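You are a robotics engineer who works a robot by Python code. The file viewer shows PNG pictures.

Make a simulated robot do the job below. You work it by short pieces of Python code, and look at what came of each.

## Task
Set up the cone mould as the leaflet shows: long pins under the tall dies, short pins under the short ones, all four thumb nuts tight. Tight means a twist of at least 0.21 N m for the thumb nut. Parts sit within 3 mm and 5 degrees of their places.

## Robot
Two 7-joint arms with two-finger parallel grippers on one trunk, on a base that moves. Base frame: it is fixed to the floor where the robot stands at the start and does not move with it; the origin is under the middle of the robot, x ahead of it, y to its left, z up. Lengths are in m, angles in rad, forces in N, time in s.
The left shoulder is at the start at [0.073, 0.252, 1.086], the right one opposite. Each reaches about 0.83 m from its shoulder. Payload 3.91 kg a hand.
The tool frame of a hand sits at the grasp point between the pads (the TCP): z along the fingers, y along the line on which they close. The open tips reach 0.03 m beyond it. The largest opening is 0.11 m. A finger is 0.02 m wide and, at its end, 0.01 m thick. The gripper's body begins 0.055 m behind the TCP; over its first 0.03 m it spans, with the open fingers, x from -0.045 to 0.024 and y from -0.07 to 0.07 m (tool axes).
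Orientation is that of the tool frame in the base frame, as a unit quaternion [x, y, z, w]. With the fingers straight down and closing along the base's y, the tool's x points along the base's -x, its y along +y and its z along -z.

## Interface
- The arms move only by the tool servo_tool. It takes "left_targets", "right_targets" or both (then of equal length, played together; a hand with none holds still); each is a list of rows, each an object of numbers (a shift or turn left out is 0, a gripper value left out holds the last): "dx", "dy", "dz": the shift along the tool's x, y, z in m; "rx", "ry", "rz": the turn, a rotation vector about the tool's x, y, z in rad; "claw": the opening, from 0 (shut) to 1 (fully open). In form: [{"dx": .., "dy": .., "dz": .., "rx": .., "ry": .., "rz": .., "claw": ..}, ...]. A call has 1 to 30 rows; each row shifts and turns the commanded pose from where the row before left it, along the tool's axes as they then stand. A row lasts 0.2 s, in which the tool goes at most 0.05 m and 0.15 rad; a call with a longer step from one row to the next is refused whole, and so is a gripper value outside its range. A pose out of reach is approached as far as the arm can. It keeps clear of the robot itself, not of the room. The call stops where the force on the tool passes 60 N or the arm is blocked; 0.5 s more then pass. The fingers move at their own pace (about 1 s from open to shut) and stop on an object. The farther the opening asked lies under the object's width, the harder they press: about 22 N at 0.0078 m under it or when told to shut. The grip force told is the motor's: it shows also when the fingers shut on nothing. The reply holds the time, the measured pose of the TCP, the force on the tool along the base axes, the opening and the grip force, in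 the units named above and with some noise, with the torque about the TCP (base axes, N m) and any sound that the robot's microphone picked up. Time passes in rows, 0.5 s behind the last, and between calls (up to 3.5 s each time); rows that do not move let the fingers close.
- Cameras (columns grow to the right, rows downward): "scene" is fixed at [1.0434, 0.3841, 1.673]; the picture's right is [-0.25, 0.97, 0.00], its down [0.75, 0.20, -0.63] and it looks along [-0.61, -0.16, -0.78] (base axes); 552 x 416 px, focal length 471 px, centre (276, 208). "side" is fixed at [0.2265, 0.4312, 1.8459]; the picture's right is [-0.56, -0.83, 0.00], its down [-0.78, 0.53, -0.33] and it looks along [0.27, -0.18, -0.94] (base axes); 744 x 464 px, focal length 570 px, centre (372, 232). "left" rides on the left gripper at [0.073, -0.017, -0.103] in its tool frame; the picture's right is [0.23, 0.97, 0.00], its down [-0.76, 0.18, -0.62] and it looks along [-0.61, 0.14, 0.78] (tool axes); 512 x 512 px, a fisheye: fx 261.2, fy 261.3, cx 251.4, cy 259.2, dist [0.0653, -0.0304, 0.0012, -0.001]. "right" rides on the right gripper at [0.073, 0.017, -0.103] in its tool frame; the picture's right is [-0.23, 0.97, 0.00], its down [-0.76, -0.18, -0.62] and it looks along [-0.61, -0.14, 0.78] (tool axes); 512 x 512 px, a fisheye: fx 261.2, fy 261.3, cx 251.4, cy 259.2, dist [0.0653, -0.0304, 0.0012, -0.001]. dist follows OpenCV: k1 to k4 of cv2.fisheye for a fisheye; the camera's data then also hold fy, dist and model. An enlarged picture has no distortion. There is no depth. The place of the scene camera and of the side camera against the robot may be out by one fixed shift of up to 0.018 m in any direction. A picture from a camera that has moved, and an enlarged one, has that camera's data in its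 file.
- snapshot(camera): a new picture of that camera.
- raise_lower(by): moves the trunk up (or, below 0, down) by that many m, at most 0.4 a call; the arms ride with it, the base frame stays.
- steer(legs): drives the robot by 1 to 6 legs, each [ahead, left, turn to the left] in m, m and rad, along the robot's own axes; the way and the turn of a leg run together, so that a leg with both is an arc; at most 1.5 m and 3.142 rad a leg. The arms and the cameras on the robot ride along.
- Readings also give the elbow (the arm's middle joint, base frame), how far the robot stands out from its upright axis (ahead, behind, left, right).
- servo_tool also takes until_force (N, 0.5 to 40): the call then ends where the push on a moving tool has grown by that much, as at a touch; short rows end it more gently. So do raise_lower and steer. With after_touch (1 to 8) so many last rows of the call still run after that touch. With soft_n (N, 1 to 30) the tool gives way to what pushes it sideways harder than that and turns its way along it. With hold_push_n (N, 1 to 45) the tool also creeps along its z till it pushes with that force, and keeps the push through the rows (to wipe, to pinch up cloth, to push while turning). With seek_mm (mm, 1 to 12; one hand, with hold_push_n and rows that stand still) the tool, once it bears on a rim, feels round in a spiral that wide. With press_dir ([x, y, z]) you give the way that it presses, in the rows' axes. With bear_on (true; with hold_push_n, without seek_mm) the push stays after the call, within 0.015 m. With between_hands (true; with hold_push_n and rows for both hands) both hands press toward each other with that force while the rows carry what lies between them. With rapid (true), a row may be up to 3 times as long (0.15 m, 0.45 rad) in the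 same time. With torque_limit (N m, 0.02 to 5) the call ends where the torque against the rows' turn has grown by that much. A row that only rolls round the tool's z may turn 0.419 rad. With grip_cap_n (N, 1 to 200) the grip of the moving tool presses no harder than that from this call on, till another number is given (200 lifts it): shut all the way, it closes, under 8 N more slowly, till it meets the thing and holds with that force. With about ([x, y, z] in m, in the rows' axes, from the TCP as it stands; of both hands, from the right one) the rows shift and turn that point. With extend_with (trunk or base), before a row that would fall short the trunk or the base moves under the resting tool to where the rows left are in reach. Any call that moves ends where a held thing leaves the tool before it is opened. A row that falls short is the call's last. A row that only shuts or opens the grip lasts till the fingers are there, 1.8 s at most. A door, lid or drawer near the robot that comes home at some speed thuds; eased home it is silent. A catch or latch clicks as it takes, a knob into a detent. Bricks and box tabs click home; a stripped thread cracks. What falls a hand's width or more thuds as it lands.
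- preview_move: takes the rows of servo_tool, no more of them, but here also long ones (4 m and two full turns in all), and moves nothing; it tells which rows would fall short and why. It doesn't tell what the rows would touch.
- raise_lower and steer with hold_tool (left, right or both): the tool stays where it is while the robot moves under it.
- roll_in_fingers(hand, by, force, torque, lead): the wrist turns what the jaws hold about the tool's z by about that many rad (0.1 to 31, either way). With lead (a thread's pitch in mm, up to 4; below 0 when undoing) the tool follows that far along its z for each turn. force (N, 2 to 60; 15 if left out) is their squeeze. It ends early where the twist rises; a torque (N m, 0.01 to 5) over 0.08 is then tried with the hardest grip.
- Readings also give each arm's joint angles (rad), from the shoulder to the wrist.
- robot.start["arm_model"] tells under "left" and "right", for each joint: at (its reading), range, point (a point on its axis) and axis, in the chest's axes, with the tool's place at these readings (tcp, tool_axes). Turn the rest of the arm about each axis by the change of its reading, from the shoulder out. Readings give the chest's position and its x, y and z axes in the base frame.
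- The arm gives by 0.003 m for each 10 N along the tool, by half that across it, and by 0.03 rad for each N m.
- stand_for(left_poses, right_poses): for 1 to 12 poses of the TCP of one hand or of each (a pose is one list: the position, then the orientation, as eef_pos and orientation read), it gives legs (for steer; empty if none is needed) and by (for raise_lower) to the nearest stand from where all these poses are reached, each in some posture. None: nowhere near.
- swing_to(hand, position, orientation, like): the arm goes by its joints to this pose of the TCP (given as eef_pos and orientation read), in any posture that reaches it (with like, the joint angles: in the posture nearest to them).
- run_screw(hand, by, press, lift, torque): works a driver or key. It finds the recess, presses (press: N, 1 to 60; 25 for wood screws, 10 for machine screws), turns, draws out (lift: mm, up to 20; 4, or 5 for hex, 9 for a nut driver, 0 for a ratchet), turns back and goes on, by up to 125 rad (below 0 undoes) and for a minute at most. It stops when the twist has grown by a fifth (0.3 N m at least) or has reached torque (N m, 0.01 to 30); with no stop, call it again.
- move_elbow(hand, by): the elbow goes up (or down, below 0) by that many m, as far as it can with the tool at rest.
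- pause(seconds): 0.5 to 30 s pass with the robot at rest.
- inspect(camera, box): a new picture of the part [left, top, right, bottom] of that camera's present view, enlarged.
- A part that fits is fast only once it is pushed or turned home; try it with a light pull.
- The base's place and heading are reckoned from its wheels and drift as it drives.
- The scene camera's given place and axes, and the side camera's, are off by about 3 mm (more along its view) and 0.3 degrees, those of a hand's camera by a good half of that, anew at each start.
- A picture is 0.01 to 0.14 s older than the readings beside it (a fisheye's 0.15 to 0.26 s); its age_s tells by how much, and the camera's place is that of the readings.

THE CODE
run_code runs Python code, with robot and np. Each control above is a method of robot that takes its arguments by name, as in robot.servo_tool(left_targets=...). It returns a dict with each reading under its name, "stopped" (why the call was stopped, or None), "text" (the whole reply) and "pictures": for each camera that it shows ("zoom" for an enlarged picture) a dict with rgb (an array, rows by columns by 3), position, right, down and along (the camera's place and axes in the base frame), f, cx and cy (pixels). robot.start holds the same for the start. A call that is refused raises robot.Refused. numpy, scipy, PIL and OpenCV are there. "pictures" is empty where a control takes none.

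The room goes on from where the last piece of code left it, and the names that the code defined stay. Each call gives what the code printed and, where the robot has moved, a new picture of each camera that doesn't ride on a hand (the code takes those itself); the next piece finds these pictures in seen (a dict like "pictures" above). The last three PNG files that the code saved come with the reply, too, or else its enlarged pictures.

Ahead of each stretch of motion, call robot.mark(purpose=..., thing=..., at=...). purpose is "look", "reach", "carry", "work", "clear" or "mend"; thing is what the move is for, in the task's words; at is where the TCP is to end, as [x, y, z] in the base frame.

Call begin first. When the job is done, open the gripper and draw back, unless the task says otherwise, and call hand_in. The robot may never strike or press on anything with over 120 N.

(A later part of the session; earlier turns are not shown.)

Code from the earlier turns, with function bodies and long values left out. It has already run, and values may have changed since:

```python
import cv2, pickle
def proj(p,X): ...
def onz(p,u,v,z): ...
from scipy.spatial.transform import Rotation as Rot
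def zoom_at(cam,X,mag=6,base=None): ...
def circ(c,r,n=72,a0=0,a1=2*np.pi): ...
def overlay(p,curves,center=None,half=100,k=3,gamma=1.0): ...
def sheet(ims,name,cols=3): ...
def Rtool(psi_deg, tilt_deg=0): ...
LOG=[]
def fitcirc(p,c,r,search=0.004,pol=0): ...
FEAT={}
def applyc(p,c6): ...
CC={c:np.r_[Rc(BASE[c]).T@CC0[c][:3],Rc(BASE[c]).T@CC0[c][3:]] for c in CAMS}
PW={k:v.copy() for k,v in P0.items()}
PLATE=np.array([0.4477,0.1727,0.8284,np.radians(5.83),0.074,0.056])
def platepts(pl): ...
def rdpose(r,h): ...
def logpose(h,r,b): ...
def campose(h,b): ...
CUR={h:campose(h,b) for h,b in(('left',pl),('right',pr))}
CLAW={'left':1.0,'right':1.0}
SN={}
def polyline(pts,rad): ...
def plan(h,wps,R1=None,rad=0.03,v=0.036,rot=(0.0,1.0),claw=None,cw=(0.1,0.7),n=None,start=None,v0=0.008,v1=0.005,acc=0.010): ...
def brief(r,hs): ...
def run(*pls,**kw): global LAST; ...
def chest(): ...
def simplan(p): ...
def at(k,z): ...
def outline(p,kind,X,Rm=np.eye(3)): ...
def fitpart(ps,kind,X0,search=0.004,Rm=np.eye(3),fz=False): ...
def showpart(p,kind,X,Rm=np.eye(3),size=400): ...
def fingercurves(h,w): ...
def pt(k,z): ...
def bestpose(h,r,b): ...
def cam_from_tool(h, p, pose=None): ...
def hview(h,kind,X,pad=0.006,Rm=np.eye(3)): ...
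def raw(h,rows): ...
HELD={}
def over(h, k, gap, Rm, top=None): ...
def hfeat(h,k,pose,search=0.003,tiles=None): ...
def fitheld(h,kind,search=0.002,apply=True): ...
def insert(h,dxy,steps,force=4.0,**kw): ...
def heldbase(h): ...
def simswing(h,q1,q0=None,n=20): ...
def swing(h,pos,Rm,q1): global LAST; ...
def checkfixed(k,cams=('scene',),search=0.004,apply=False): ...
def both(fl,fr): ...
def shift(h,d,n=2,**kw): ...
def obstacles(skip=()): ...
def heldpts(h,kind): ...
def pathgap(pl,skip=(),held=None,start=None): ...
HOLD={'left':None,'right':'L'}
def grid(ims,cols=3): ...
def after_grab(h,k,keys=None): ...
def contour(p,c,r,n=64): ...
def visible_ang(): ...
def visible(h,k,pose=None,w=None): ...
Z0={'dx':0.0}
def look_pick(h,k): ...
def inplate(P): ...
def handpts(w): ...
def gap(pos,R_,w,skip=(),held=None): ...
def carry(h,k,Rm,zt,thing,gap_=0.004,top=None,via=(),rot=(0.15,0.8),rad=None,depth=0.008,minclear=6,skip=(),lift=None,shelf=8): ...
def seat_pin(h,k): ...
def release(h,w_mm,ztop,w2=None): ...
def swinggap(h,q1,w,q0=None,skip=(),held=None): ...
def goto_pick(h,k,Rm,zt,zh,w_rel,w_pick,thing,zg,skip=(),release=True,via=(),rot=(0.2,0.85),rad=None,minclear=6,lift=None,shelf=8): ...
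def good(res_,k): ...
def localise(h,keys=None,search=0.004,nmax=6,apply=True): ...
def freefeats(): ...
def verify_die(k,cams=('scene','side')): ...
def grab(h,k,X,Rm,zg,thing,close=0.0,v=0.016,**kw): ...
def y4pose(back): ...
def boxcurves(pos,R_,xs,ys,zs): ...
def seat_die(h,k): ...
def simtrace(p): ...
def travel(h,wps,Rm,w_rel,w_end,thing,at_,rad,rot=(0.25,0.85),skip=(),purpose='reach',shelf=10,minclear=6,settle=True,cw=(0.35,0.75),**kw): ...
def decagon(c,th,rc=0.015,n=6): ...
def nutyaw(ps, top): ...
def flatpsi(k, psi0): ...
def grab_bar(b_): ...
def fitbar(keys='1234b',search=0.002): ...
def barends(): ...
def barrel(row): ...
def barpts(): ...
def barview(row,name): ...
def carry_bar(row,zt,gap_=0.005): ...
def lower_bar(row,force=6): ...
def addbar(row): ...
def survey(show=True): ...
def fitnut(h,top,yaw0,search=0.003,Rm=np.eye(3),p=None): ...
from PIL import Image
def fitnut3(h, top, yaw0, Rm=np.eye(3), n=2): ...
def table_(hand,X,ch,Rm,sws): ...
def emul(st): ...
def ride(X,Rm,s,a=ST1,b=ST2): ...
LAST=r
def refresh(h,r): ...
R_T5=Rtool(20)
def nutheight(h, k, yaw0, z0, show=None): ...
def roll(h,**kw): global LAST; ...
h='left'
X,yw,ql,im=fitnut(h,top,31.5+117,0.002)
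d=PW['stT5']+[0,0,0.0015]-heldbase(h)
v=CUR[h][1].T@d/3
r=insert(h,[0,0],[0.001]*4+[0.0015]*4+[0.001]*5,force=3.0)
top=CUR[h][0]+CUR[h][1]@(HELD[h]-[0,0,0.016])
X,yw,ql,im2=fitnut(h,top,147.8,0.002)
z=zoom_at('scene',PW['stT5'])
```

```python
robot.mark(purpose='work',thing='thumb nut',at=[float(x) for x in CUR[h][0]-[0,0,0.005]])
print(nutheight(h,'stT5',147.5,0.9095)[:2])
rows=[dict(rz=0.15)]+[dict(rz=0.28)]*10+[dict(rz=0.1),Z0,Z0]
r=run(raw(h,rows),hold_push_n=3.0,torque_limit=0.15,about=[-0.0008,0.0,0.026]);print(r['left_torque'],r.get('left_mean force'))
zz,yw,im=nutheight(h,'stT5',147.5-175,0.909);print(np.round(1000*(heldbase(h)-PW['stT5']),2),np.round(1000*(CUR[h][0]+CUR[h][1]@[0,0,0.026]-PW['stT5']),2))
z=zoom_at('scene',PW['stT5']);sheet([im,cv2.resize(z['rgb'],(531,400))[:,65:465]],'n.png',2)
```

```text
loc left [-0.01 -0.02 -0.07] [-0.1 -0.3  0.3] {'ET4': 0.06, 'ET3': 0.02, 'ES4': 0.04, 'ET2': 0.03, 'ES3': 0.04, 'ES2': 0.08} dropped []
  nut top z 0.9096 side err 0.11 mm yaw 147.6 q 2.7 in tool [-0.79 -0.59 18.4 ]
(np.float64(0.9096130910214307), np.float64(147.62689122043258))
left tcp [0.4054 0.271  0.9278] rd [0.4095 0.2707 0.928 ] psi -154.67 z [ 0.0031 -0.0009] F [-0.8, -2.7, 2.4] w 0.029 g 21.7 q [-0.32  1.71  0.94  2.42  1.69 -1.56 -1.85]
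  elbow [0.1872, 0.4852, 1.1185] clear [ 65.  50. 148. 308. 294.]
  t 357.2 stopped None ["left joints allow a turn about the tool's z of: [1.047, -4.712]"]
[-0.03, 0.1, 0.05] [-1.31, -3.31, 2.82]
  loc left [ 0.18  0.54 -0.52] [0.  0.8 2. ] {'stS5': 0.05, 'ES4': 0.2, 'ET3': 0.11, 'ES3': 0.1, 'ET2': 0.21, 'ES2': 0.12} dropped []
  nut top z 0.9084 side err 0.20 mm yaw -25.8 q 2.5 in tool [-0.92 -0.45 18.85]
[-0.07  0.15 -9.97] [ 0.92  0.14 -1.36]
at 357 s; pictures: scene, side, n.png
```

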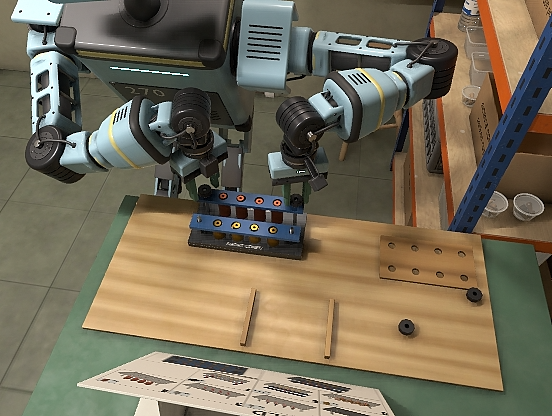

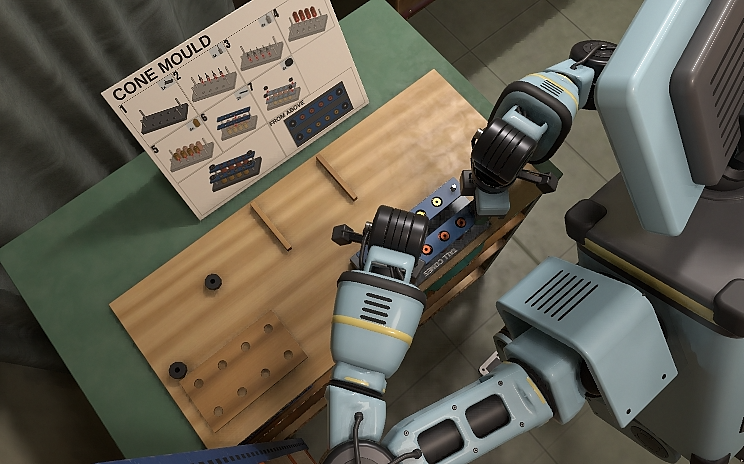

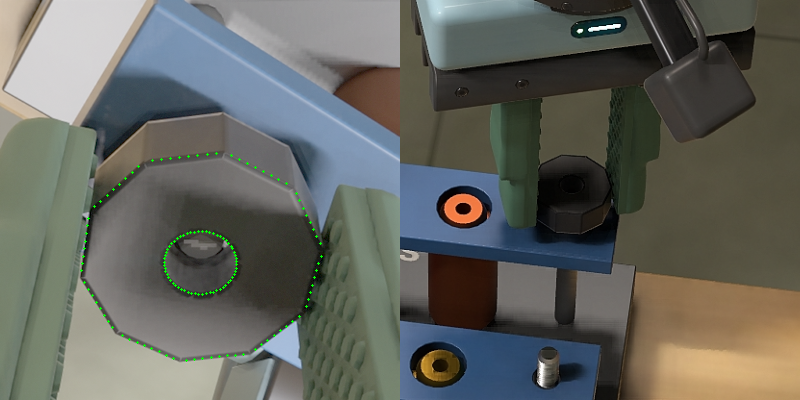

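```python
r=roll('left',by=19.0,lead=1.25,force=15)
HOLD['left']=None
zz,yw,im=nutheight(h,'stT5',0,0.9055)
z=zoom_at('scene',PW['stT5']);sheet([im,cv2.resize(z['rgb'],(531,400))[:,65:465]],'n.png',2)
```

```text
left tcp [0.4044 0.2711 0.9224] rd [0.4081 0.2705 0.9224] psi -163.51 z [ 0.0096 -0.007 ] F [0.5, 0.3, 0.0] w 0.0452 g 0.0 q [ 0.24  1.87  0.29  2.43  1.74 -1.32 -2.03]
  elbow [0.1812, 0.4714, 1.1784] clear [ 76.  61. 156. 307. 298.]
  t 422.6 stopped None ['fingers rolled: 19.007', 'strokes: 7']
  torque [0.01, -0.01, 0.01]
  loc left [0.81 0.21 0.11] [0.1 0.1 0.6] {'stT5': 0.08, 'stS5': 0.02, 'ES4': 0.11, 'ET3': 0.03, 'ES3': 0.02, 'ES2': 0.07} dropped []
  nut top z 0.9052 side err 0.05 mm yaw 2.6 q 3.1 in tool [-0.63 -0.43 17.36]
at 423 s; pictures: scene, side, n.png
```

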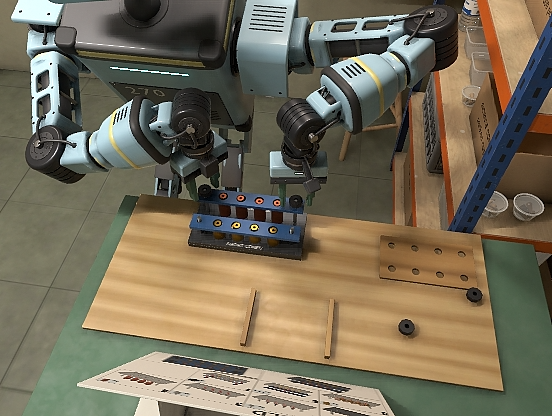

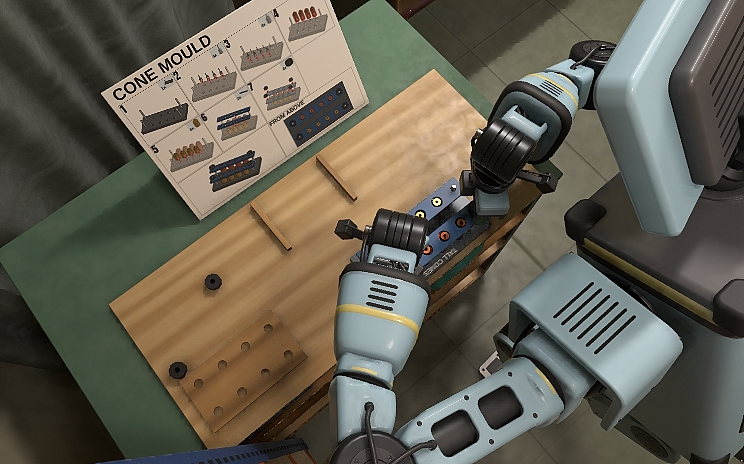

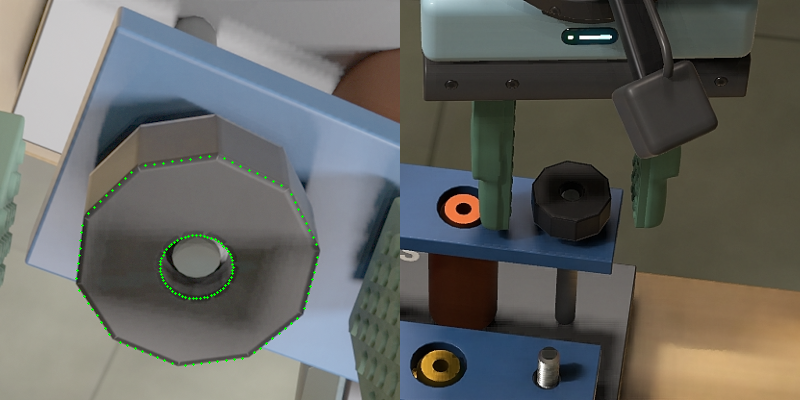

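```python
def depth(h,k,z0=0.9052,yaw0=0,n=2):
    out=[]
    for i in range(n):
        top=np.r_[PW[k][:2],z0];p=hview(h,'N',top-[0,0,0.016],pad=0.008);X,yw,ql,im=fitnut(h,top,yaw0,0.003,p=p)
        uv,rr,sc_,ra=fitcirc(p,np.r_[X[:2],PW[k][2]],0.003,0.0008);S=onz(p,*uv,z0);c=p['position'];u=(X-c)[:2];L_=np.linalg.norm(u);u/=L_
        s=np.dot((S-c)[:2],u);dd=(c[2]-z0)*(L_/s-1);out.append((round(1000*dd,2),round(1000*rr,2),round(yw,1),round(ra,1)))
    im=overlay(p,[circ(onz(p,*uv,PW[k][2]),rr,40),circ(X,0.0044,60)],X,half=90,k=400/180,gamma=0.6);print(h,k,out);return im
ims=[depth('right','stT0'),depth('left','stT5')];sheet(ims,'n.png',2)
```

```text
right stT0 [(np.float64(2.2), np.float64(2.92), np.float64(2.9), np.float64(1.9)), (np.float64(2.2), np.float64(2.92), np.float64(2.9), np.float64(1.9))]
left stT5 [(np.float64(2.52), np.float64(2.96), np.float64(2.3), np.float64(2.1)), (np.float64(2.54), np.float64(2.96), np.float64(2.4), np.float64(2.1))]
at 423 s; pictures: n.png
```

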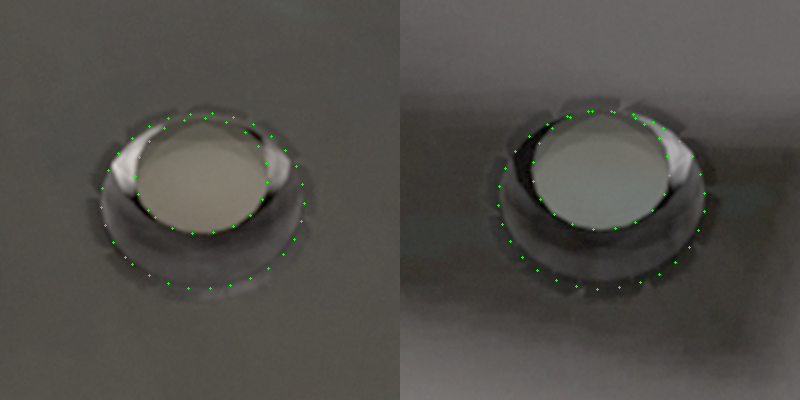

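```python
robot.mark(purpose='work',thing='thumb nut',at=[float(x) for x in CUR['left'][0]])
r=roll('left',by=7.0,lead=1.25,force=15,torque=0.30);print(r['text'])
localise('left',nmax=6);im=depth('left','stT5',0.9048);im2=depth('right','stT0')
z=zoom_at('scene',PW['stT5']);sheet([im,im2,cv2.resize(z['rgb'],(531,400))[:,65:465]],'n.png',3)
```

```text
left tcp [0.405  0.2714 0.922 ] rd [0.4083 0.271  0.9222] psi -114.91 z [-0.0038 -0.0198] F [-0.2, 0.9, -0.9] w 0.0448 g 0.0 q [ 0.27  1.92  0.22  2.42  1.77 -1.27 -1.21]
  elbow [0.1815, 0.4703, 1.1938] clear [ 81.  66. 158. 305. 265.]
  t 454.6 stopped it turns too hard, or the strokes slip, at about 0.27 N m ['fingers rolled: 5.236', 'strokes: 4', 'stopped: it turns too hard, or the strokes slip, at about 0.27 N m']
  torque [-0.02, 0.01, 0.02]
time_s: 454.6
left_eef_pos: [0.4083, 0.271, 0.9222]
left_orientation: [0.844, 0.536, -0.007, 0.008]
left_contact_force: [-0.2, 0.9, -0.9]
left_mean force: [-0.08, 0.29, 0.09]
left_torque: [-0.02, 0.01, 0.02]
left_gripper_width: 0.0448
left_finger_force: 0.0
left_joint angles: [0.267, 1.92, 0.225, 2.416, 1.773, -1.271, -1.21]
left_elbow: [0.1815, 0.4703, 1.1938]
right_eef_pos: [0.4303, 0.0709, 0.924]
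right_orientation: [-0.48, 0.877, -0.001, -0.006]
right_contact_force: [0.0, 0.4, 1.4]
right_mean force: [0.1, -0.1, -0.26]
right_torque: [0.0, -0.01, 0.01]
right_gripper_width: 0.0453
right_finger_force: 0.1
right_joint angles: [1.791, -0.264, -1.236, 1.642, 1.279, -2.0, 0.894]
right_elbow: [0.4936, -0.2053, 0.9948]
trunk travel left (down, up): [-0.35, 0.165]
robot x, y, heading: [0.1048, -0.1069, 0.098]
stands out: [0.444, 0.306, 0.641, 0.319]
chest position: [0.162, -0.0999, 1.0958]
chest axes: [[0.855, 0.0862, -0.5113], [-0.1003, 0.995, 0.0], [0.5088, 0.0513, 0.8594]]
fingers rolled: 5.236
strokes: 4
stopped: it turns too hard, or the strokes slip, at about 0.27 N m
  loc left [ 0.47  0.99 -0.59] [0.5 0.1 0.6] {'stT5': 0.09, 'stS5': 0.06, 'ET4': 0.08, 'ES4': 0.08, 'ES3': 0.14} dropped []
left stT5 [(np.float64(1.74), np.float64(3.03), np.float64(15.5), np.float64(2.7)), (np.float64(1.74), np.float64(3.03), np.float64(15.5), np.float64(2.7))]
right stT0 [(np.float64(2.16), np.float64(2.92), np.float64(3.0), np.float64(1.9)), (np.float64(2.16), np.float64(2.92), np.float64(3.1), np.float64(1.9))]
at 455 s; pictures: scene, side, n.png
```

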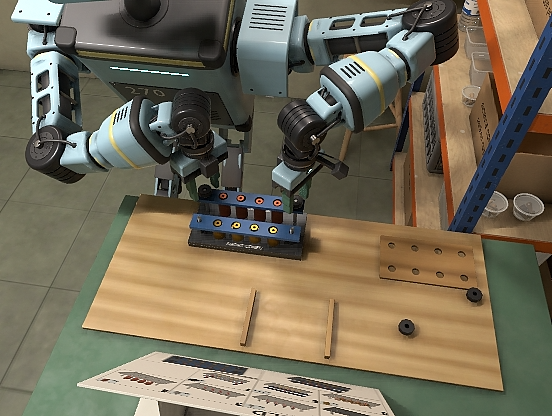

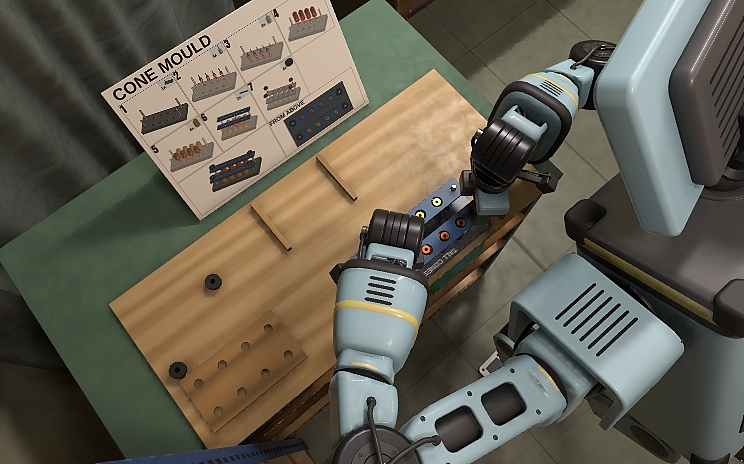

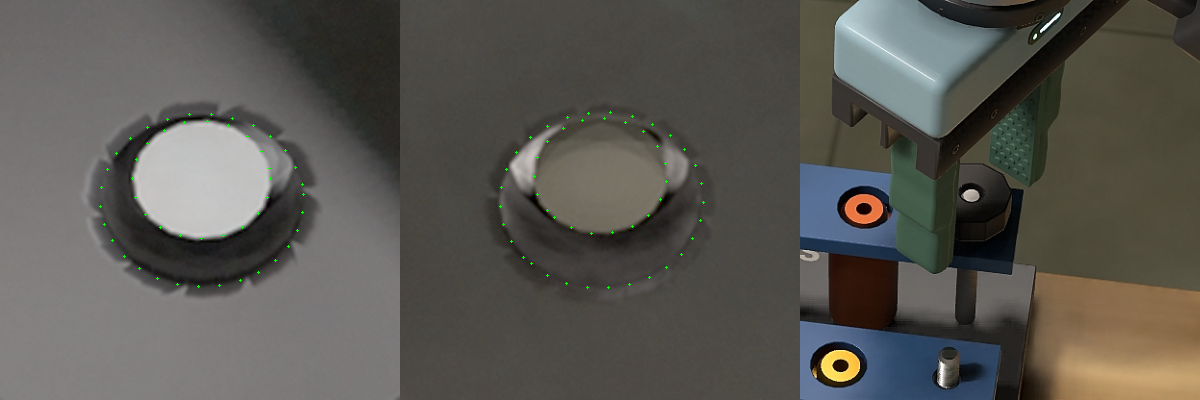

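```python
h='right'
robot.mark(purpose='work',thing='thumb nut',at=[float(x) for x in CUR[h][0]])
r=robot.move_elbow(hand='right',by=0.12);LAST=r;refresh(h,r);brief(r,[h]);print(r['right_elbow'])
localise(h,nmax=6);print(np.round(1000*CUR[h][1].T@(np.r_[PW['stT0'][:2],0.9049]-CUR[h][0]),2))
```

```text
right tcp [0.4276 0.0719 0.9248] rd [0.4304 0.0707 0.9238] psi 57.46 z [-0.0076 -0.0107] F [-0.7, -0.1, -0.5] w 0.0453 g 0.0 q [ 2.22 -0.19 -1.57  1.64  1.68 -1.56  0.94]
  t 456.0 stopped None []
[0.5114, -0.2234, 1.1154]
  loc right [-0.45  1.41  1.61] [ 0.2 -0.   0.4] {'stT0': 0.07, 'ES1': 0.08} dropped []
[ 0.46 -0.08 21.5 ]
at 456 s; pictures: scene, side, 1248_zoom.png, 1249_zoom.png
```

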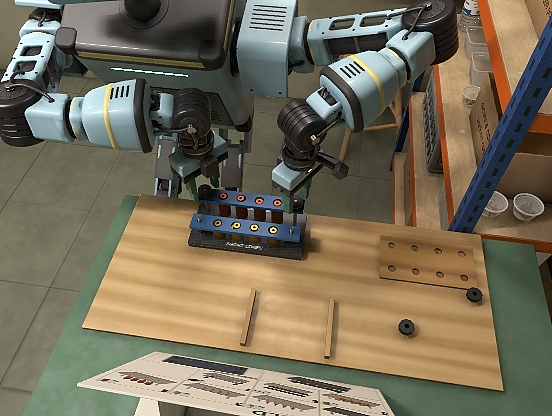

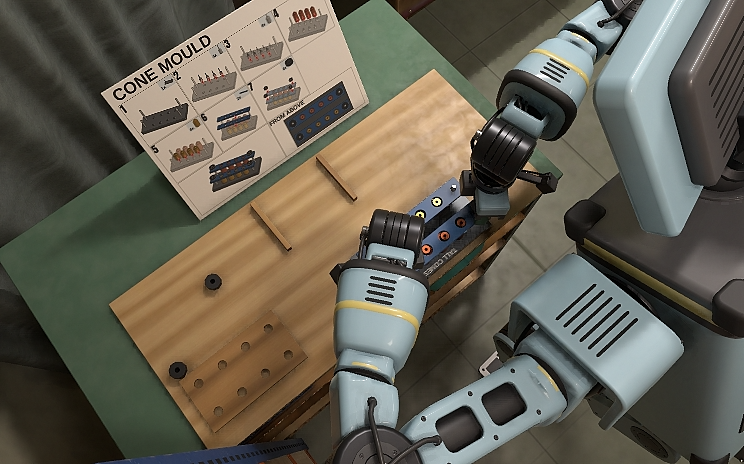

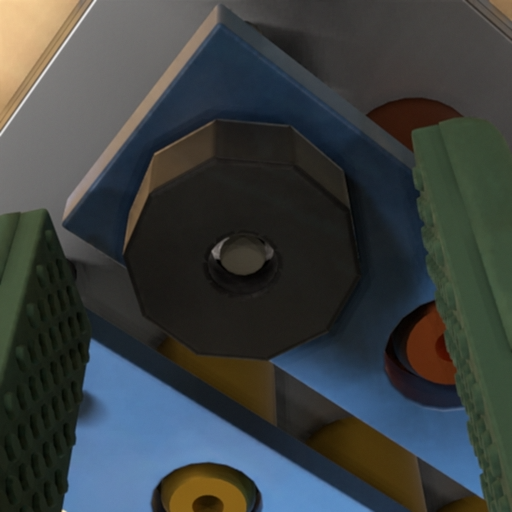

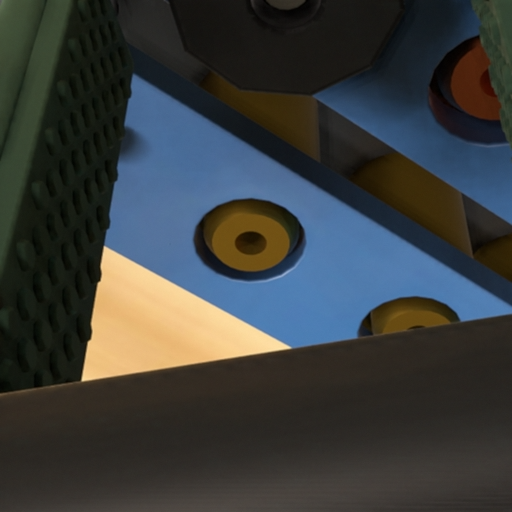

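```python
r=roll('right',by=7.0,lead=1.25,force=15,torque=0.33)
localise('right',nmax=6);im=depth('right','stT0',0.9048);im2=depth('left','stT5',0.9045,15)
z=zoom_at('scene',PW['stT0']);sheet([im,im2,cv2.resize(z['rgb'],(531,400))[:,65:465]],'n.png',3)
```

```text
right tcp [0.4268 0.0722 0.9231] rd [0.4294 0.0711 0.9228] psi 65.18 z [-0.0116 -0.0132] F [-0.6, -0.4, -0.4] w 0.0459 g 0.1 q [ 2.04 -0.21 -1.43  1.64  1.53 -1.74  0.8 ]
  t 480.8 stopped it turns too hard, or the strokes slip, at about 0.24 N m ['fingers rolled: 3.142', 'strokes: 4', 'stopped: it turns too hard, or the strokes slip, at about 0.24 N m']
  torque [0.0, 0.0, 0.0]
  loc right [0.38 1.37 0.47] [0.3 0.1 0.6] {'stT0': 0.12, 'ES1': 0.13} dropped []
right stT0 [(np.float64(1.81), np.float64(2.96), np.float64(4.8), np.float64(2.1)), (np.float64(1.78), np.float64(2.96), np.float64(6.0), np.float64(2.1))]
left stT5 [(np.float64(1.81), np.float64(3.03), np.float64(15.6), np.float64(2.7)), (np.float64(1.8), np.float64(3.03), np.float64(15.7), np.float64(2.7))]
at 481 s; pictures: scene, side, n.png
```

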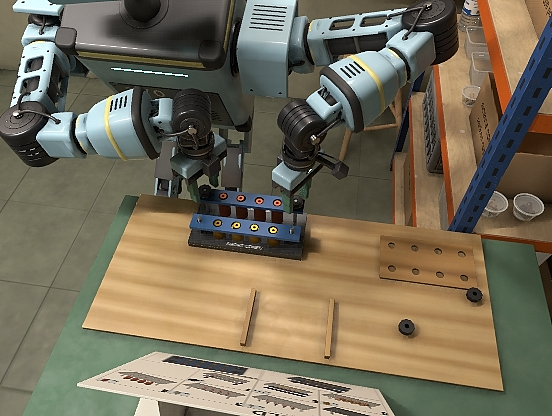

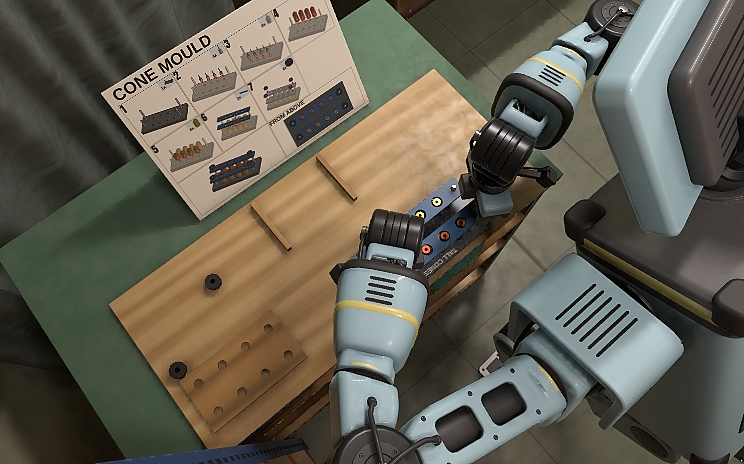

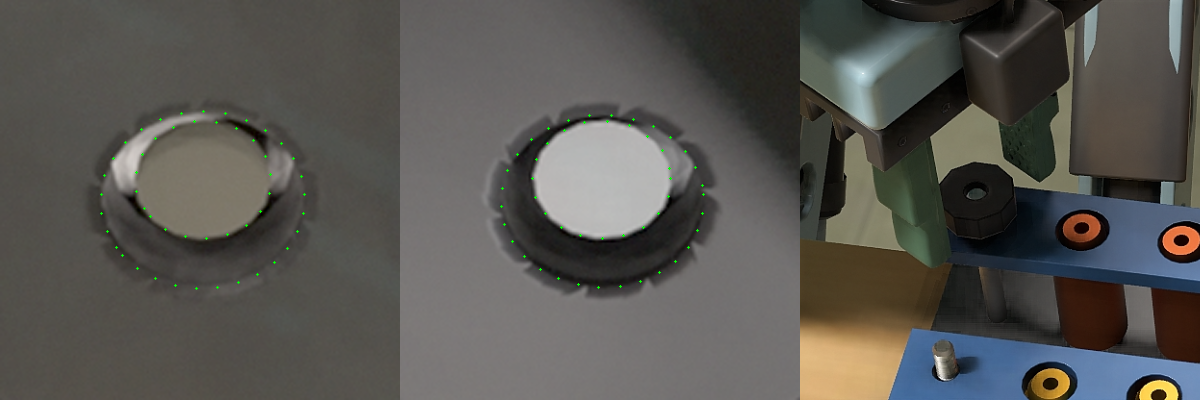

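```python
YOFF={'left':-0.0005,'right':-0.00007}
def square(h,k,yaw,ztop,zin=0.018):
    psi=np.degrees(np.arctan2(-CUR[h][1][1,0],-CUR[h][1][0,0]));ps=psi+((yaw-(psi+90)+18)%36-18);Rm=Rtool(ps)
    e=np.r_[PW[k][:2],ztop]-Rm@[0,YOFF[h],zin];print(h,'psi',round(psi,1),'->',round(ps,1),'shift',np.round(1000*(e-CUR[h][0]),2))
    p=plan(h,[e],Rm,n=3);return raw(h,p['rows']+[{'claw':0.0},Z0,Z0])
CUR['left']=CUR['left'];robot.mark(purpose='work',thing='thumb nuts',at=[float(x) for x in CUR['right'][0]])
r=run(square('left','stT5',15.6,0.9045),square('right','stT0',5.4,0.9045))
def tq(r,h): return r[h+'_torque'][2]
print('torque',tq(r,'left'),tq(r,'right'),r['left_mean force'],r['right_mean force'])
ims=[]
for h,k,y0 in(('left','stT5',15.6),('right','stT0',5.4)):
    zz,yw,im=nutheight(h,k,y0,0.9045);ims.append(im)
sheet(ims,'n.png',2)
```

```text
left psi -114.9 -> -110.4 shift [-0.35 -1.14  1.12]
right psi 65.2 -> 59.4 shift [-0.44 -0.85 -1.05]
left tcp [0.4047 0.2701 0.9227] rd [0.4084 0.2701 0.9232] psi -110.47 z [-0.0009  0.0009] F [-1.2, 0.1, -0.5] w 0.0288 g 22.1 q [ 0.27  1.95  0.23  2.42  1.78 -1.26 -1.12]
  elbow [0.1865, 0.4664, 1.2011] clear [ 86.  71. 164. 310. 266.]
right tcp [0.4257 0.0711 0.9222] rd [0.4293 0.0707 0.9228] psi 59.50 z [-0.0003  0.0008] F [0.5, -1.0, 0.9] w 0.0292 g 22.4 q [ 2.09 -0.19 -1.48  1.66  1.56 -1.67  0.92]
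  t 482.6 stopped None ["left joints allow a turn about the tool's z of: [1.92, -4.363]", "right joints allow a turn about the tool's z of: [2.094, -3.84]"]
torque 0.01 0.01 [-1.53, 0.9, 0.46] [0.36, -0.08, 0.17]
  loc left [ 0.5   0.85 -0.09] [0.3 0.2 0.6] {'stT5': 0.11, 'stS5': 0.02, 'ES4': 0.09, 'ES3': 0.07} dropped []
  nut top z 0.9043 side err 0.07 mm yaw 15.9 q 3.2 in tool [ 0.28 -0.53 18.23]
  loc right [ 0.94  1.47 -0.05] [0.1 0.1 0.3] {'stT0': 0.07, 'ES1': 0.07} dropped []
  nut top z 0.9044 side err 0.05 mm yaw 5.1 q 2.5 in tool [-0.15 -0.07 17.75]
at 483 s; pictures: scene, side, n.png
```

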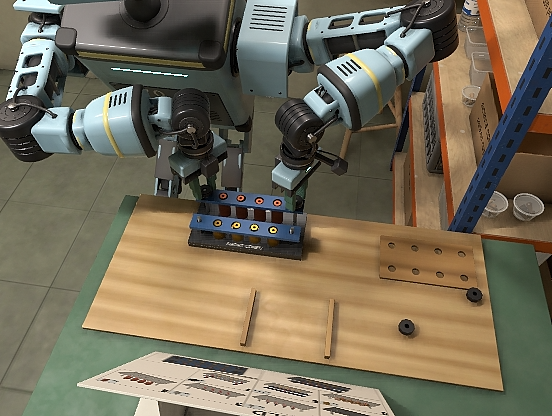

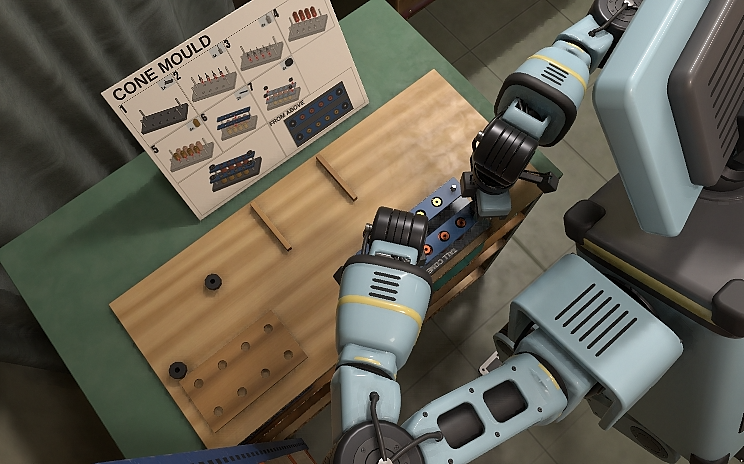

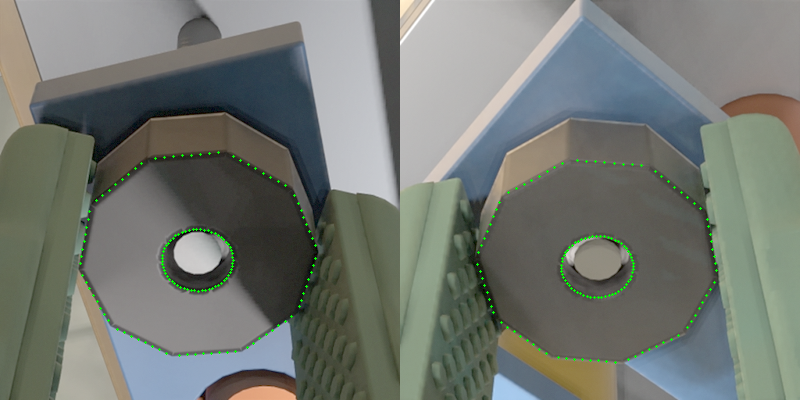

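```python
def qrun(h,rows,**kw):
    global LAST
    r=robot.servo_tool(**{h+'_targets':[{k:float(v) for k,v in x.items()} for x in rows]},**kw);LAST=r;LOG.append({k:v for k,v in r.items() if k!='pictures'});return r
def psi_of(r,h):
    R_=Rot.from_quat(r[h+'_orientation']).as_matrix();return np.degrees(np.arctan2(-R_[1,0],-R_[0,0]))
def twist(h,goal=0.31,step=0.04,nmax=7):
    for i in range(nmax):
        r=qrun(h,[dict(rz=step/2)]*2);T=r[h+'_torque'][2]
        print('  step',i,'psi %.1f'%psi_of(r,h),'T',r[h+'_torque'],'F',r[h+'_contact_force'],'w',r[h+'_gripper_width'],'g',r[h+'_finger_force'],r['stopped'],[l for l in r['text'].split('\n') if 'sound' in l or 'heard' in l])
        if abs(T)>=goal or r['stopped']: break
    refresh(h,r);return r
r=twist('right',nmax=5)
zz,yw,im=nutheight('right','stT0',5,0.9045);sheet([im],'n.png',1)
```

```text
step 0 psi 57.4 T [-0.05, 0.0, 0.24] F [0.5, 0.7, 0.0] w 0.0292 g 22.4 None []
  step 1 psi 55.4 T [0.0, 0.01, 0.24] F [-0.6, 2.1, 0.7] w 0.0292 g 22.3 None []
  step 2 psi 53.0 T [-0.04, 0.06, 0.2] F [-3.5, -0.2, -0.1] w 0.0292 g 21.8 None []
  step 3 psi 50.7 T [-0.01, 0.01, 0.19] F [-2.2, 0.0, -0.8] w 0.0289 g 21.6 None []
  step 4 psi 48.3 T [0.04, 0.04, 0.18] F [0.0, 0.4, -0.4] w 0.029 g 21.7 None []
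  loc right [-0.37  1.74  0.23] [-0.6  0.1  4.2] {'stT0': 0.66, 'ET2': 0.58, 'ES1': 0.45} dropped []
  nut top z 0.9039 side err 0.74 mm yaw 1.6 q 2.4 in tool [-0.58 -0.11 18.22]
at 486 s; pictures: scene, side, n.png
```

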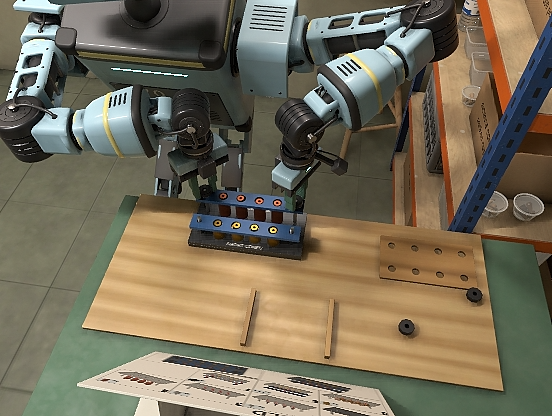

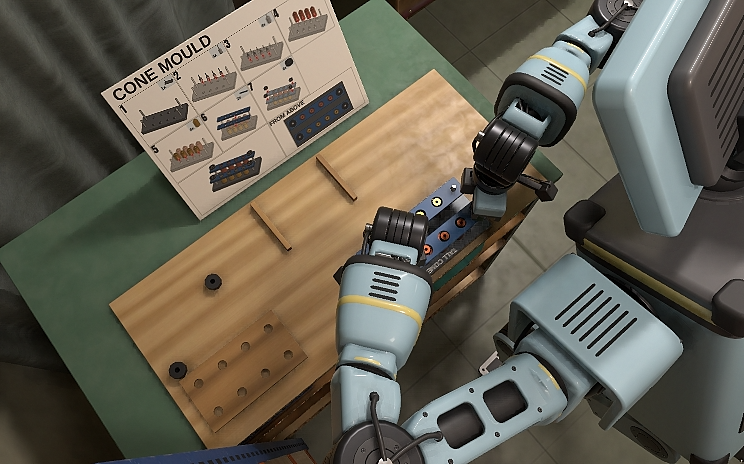

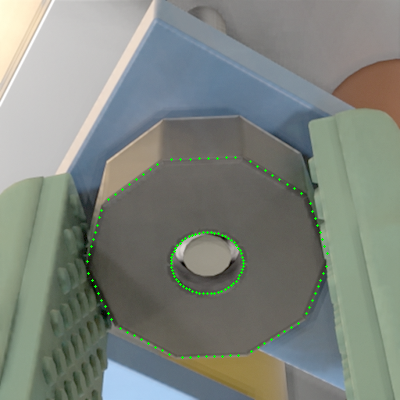

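```python
print(LAST['text'])
for r_ in LOG[-7:]: print(r_['left_eef_pos'],r_['left_contact_force'],r_['left_torque'],r_['left_gripper_width'],r_['right_eef_pos'])
ims=[]
for cam in('scene','side'):
    z=zoom_at(cam,np.r_[PLATE[:2],0.87],mag=3.2);z=applyc(z,CC[cam]) if cam in CC else z
    cs=[circ(PW[k],FEAT[k][0],24) for k in PW if k[0]=='E' or k[:2]=='st']
    im=cv2.resize(z['rgb'],None,fx=2,fy=2)
    for c in cs:
        for u,v in proj(z,c): cv2.circle(im,(int(2*u+.5),int(2*v+.5)),1,(0,255,0),-1)
    Image.fromarray(im).save(cam+'_z.png')
```

```text
time_s: 485.8
left_eef_pos: [0.4084, 0.2701, 0.9232]
left_orientation: [0.823, 0.568, 0.0, -0.001]
left_contact_force: [-1.7, 0.7, 0.8]
left_torque: [-0.05, -0.19, 0.06]
left_gripper_width: 0.0288
left_finger_force: 21.6
left_joint angles: [0.269, 1.953, 0.229, 2.424, 1.775, -1.26, -1.115]
left_elbow: [0.1865, 0.4664, 1.2011]
right_eef_pos: [0.4291, 0.0706, 0.9216]
right_orientation: [-0.409, 0.912, 0.001, 0.0]
right_contact_force: [0.0, 0.4, -0.4]
right_torque: [0.04, 0.04, 0.18]
right_gripper_width: 0.029
right_finger_force: 21.7
right_joint angles: [2.089, -0.19, -1.473, 1.66, 1.56, -1.672, 1.107]
right_elbow: [0.515, -0.2267, 1.0808]
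right joints allow a turn about the tool's z of: [1.92, -4.014]
trunk travel left (down, up): [-0.348, 0.166]
robot x, y, heading: [0.1048, -0.1069, 0.098]
stands out: [0.455, 0.307, 0.637, 0.316]
chest position: [0.1616, -0.1009, 1.0937]
chest axes: [[0.8541, 0.0861, -0.5129], [-0.1003, 0.995, -0.0001], [0.5103, 0.0515, 0.8585]]
[0.4082, 0.271, 0.9222] [0.2, 0.5, -0.3] [0.02, 0.01, 0.0] 0.0448 [0.4294, 0.0711, 0.9228]
[0.4084, 0.2701, 0.9232] [-1.2, 0.1, -0.5] [0.1, 0.2, 0.01] 0.0288 [0.4293, 0.0707, 0.9228]
[0.4084, 0.2701, 0.9232] [-1.1, 0.2, 0.3] [0.13, 0.1, 0.03] 0.0288 [0.4292, 0.0707, 0.9228]
[0.4084, 0.2701, 0.9232] [-1.8, -0.5, -0.8] [-0.11, -0.09, -0.05] 0.0288 [0.429, 0.0704, 0.9228]
[0.4084, 0.2701, 0.9232] [-2.0, 1.6, 1.4] [0.01, 0.2, 0.02] 0.0288 [0.428, 0.0697, 0.9214]
[0.4084, 0.2701, 0.9232] [-1.1, 0.9, 0.0] [0.06, 0.19, -0.04] 0.0288 [0.4283, 0.0702, 0.9214]
[0.4084, 0.2701, 0.9232] [-1.7, 0.7, 0.8] [-0.05, -0.19, 0.06] 0.0288 [0.4291, 0.0706, 0.9216]
at 486 s; pictures: scene_z.png, side_z.png
```

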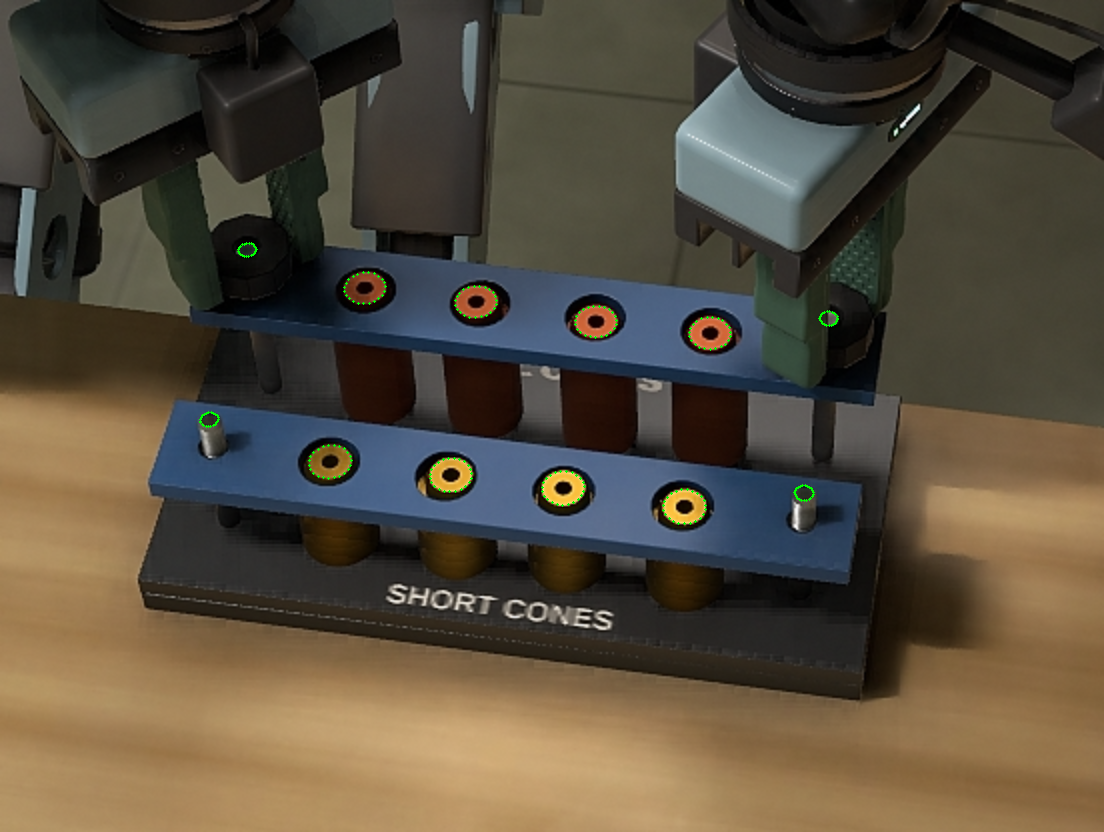

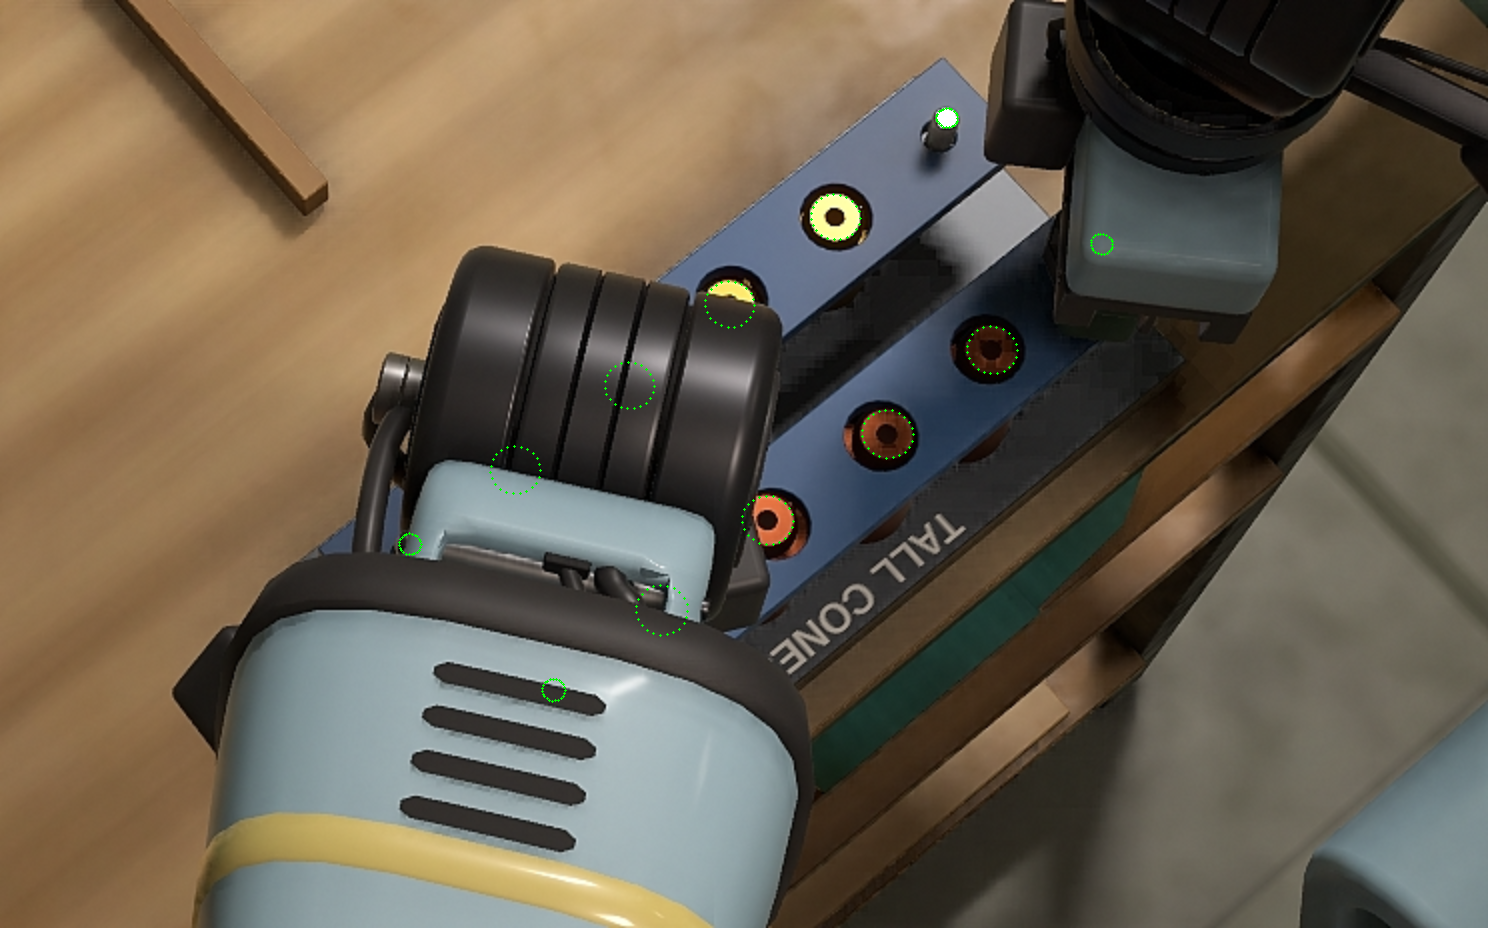

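```python
h='left'
r=qrun(h,[dict(rz=0.02)]*8,torque_limit=0.32);print('psi %.1f'%psi_of(r,h),'T',r[h+'_torque'],'F',r[h+'_contact_force'],'w',r[h+'_gripper_width'],r['stopped'],'| right T',r['right_torque'],r['right_gripper_width'])
refresh(h,r);zz,yw,im=nutheight('left','stT5',15,0.9045);sheet([im],'n.png',1)
print(r['text'].split('\n')[-3:])
```

```text
psi -119.5 T [0.02, 0.03, 0.17] F [0.2, -0.2, 0.6] w 0.0288 None | right T [0.11, 0.02, 0.05] 0.029
  loc left [ 1.68  0.04 -3.74] [-0.7 -0.3  0. ] {'stT5': 0.17, 'stS5': 0.32, 'ES4': 0.32} dropped ['ES3', 'ES2']
  nut top z 0.9015 side err 1.48 mm yaw 23.5 q 2.4 in tool [ 0.27 -0.57 17.46]
['stands out: [0.456, 0.307, 0.639, 0.316]', 'chest position: [0.1617, -0.101, 1.0937]', 'chest axes: [[0.8541, 0.0861, -0.513], [-0.1003, 0.995, 0.0], [0.5104, 0.0515, 0.8584]]']
at 488 s; pictures: scene, side, n.png
```

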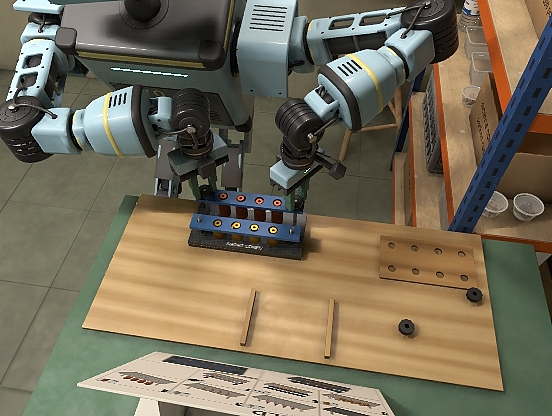

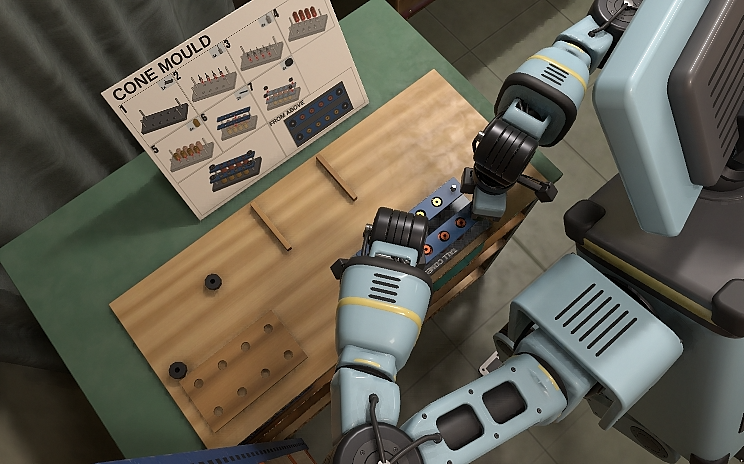

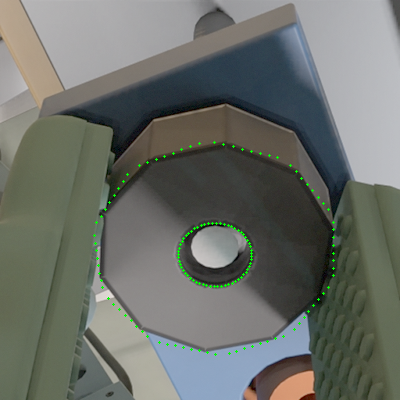

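```python
def nutyaw2(h,k,yaw0,z0=0.9045,n=2):
    out=[]
    for i in range(n):
        refresh(h,LAST);X,yw,ql,im=fitnut(h,np.r_[PW[k][:2],z0],yaw0,0.004);out.append((round(float(yw),2),round(float(ql),1),np.round(1000*(X-PW[k])[:2],1).tolist()))
    print(' ',h,k,out);return im
ims=[nutyaw2('left','stT5',15),nutyaw2('right','stT0',2)]
h='right'
r=qrun(h,[dict(rz=0.03)]*8,torque_limit=0.32);print('psi %.1f'%psi_of(r,h),'T',r[h+'_torque'],'F',r[h+'_contact_force'],'w',r[h+'_gripper_width'],r['stopped'])
ims.append(nutyaw2('right','stT0',2));sheet(ims,'n.png',3)
```

```text
left stT5 [(14.82, 3.1, [-0.4, -0.7]), (14.72, 3.1, [-0.4, -0.7])]
  right stT0 [(2.75, 2.4, [-0.7, -1.2]), (2.85, 2.4, [-0.7, -1.2])]
psi 34.8 T [0.0, -0.01, 0.28] F [-1.0, 4.1, 0.4] w 0.0278 None
  right stT0 [(1.12, 2.5, [-0.4, -1.2]), (-0.76, 2.4, [-0.5, -1.2])]
at 491 s; pictures: scene, side, n.png
```

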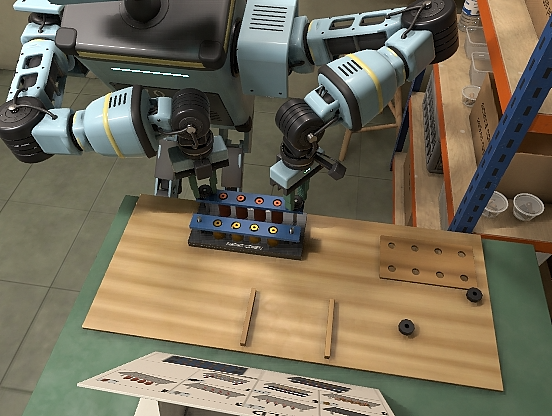

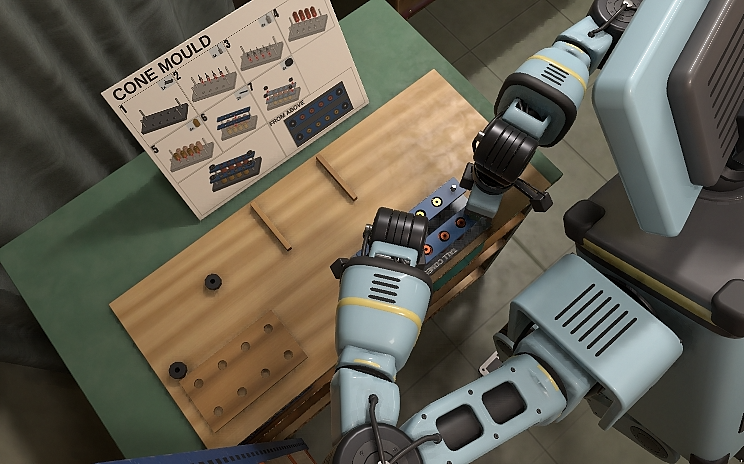

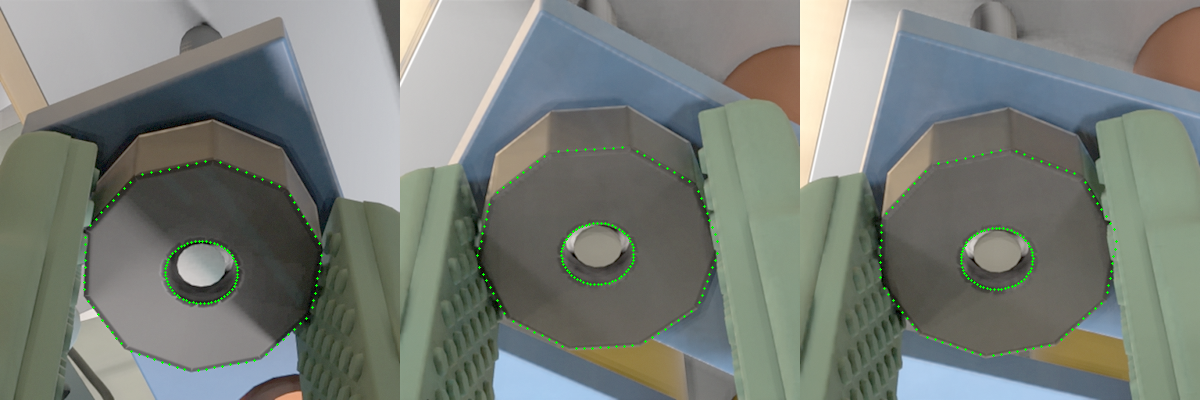

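```python
h='left'
r=qrun(h,[dict(rz=0.03)]*8,torque_limit=0.32);print('psi %.1f'%psi_of(r,h),'T',r[h+'_torque'],'F',r[h+'_contact_force'],'w',r[h+'_gripper_width'],r['stopped'],'right',r['right_torque'])
ims=[nutyaw2('left','stT5',15),nutyaw2('right','stT0',1)];sheet(ims,'n.png',2)
```

```text
psi -128.6 T [-0.14, -0.19, -0.26] F [0.2, 1.2, -0.2] w 0.028 stopped in row 7 (left hand): the torque grew by the amount asked; the commanded pose is now the measured one right [-0.02, -0.17, 0.1]
  left stT5 [(15.85, 2.8, [-0.5, -0.6]), (15.89, 2.7, [-0.5, -0.6])]
  right stT0 [(0.17, 2.5, [-1.0, -0.9]), (0.1, 2.4, [-1.0, -0.9])]
at 492 s; pictures: scene, side, n.png
```

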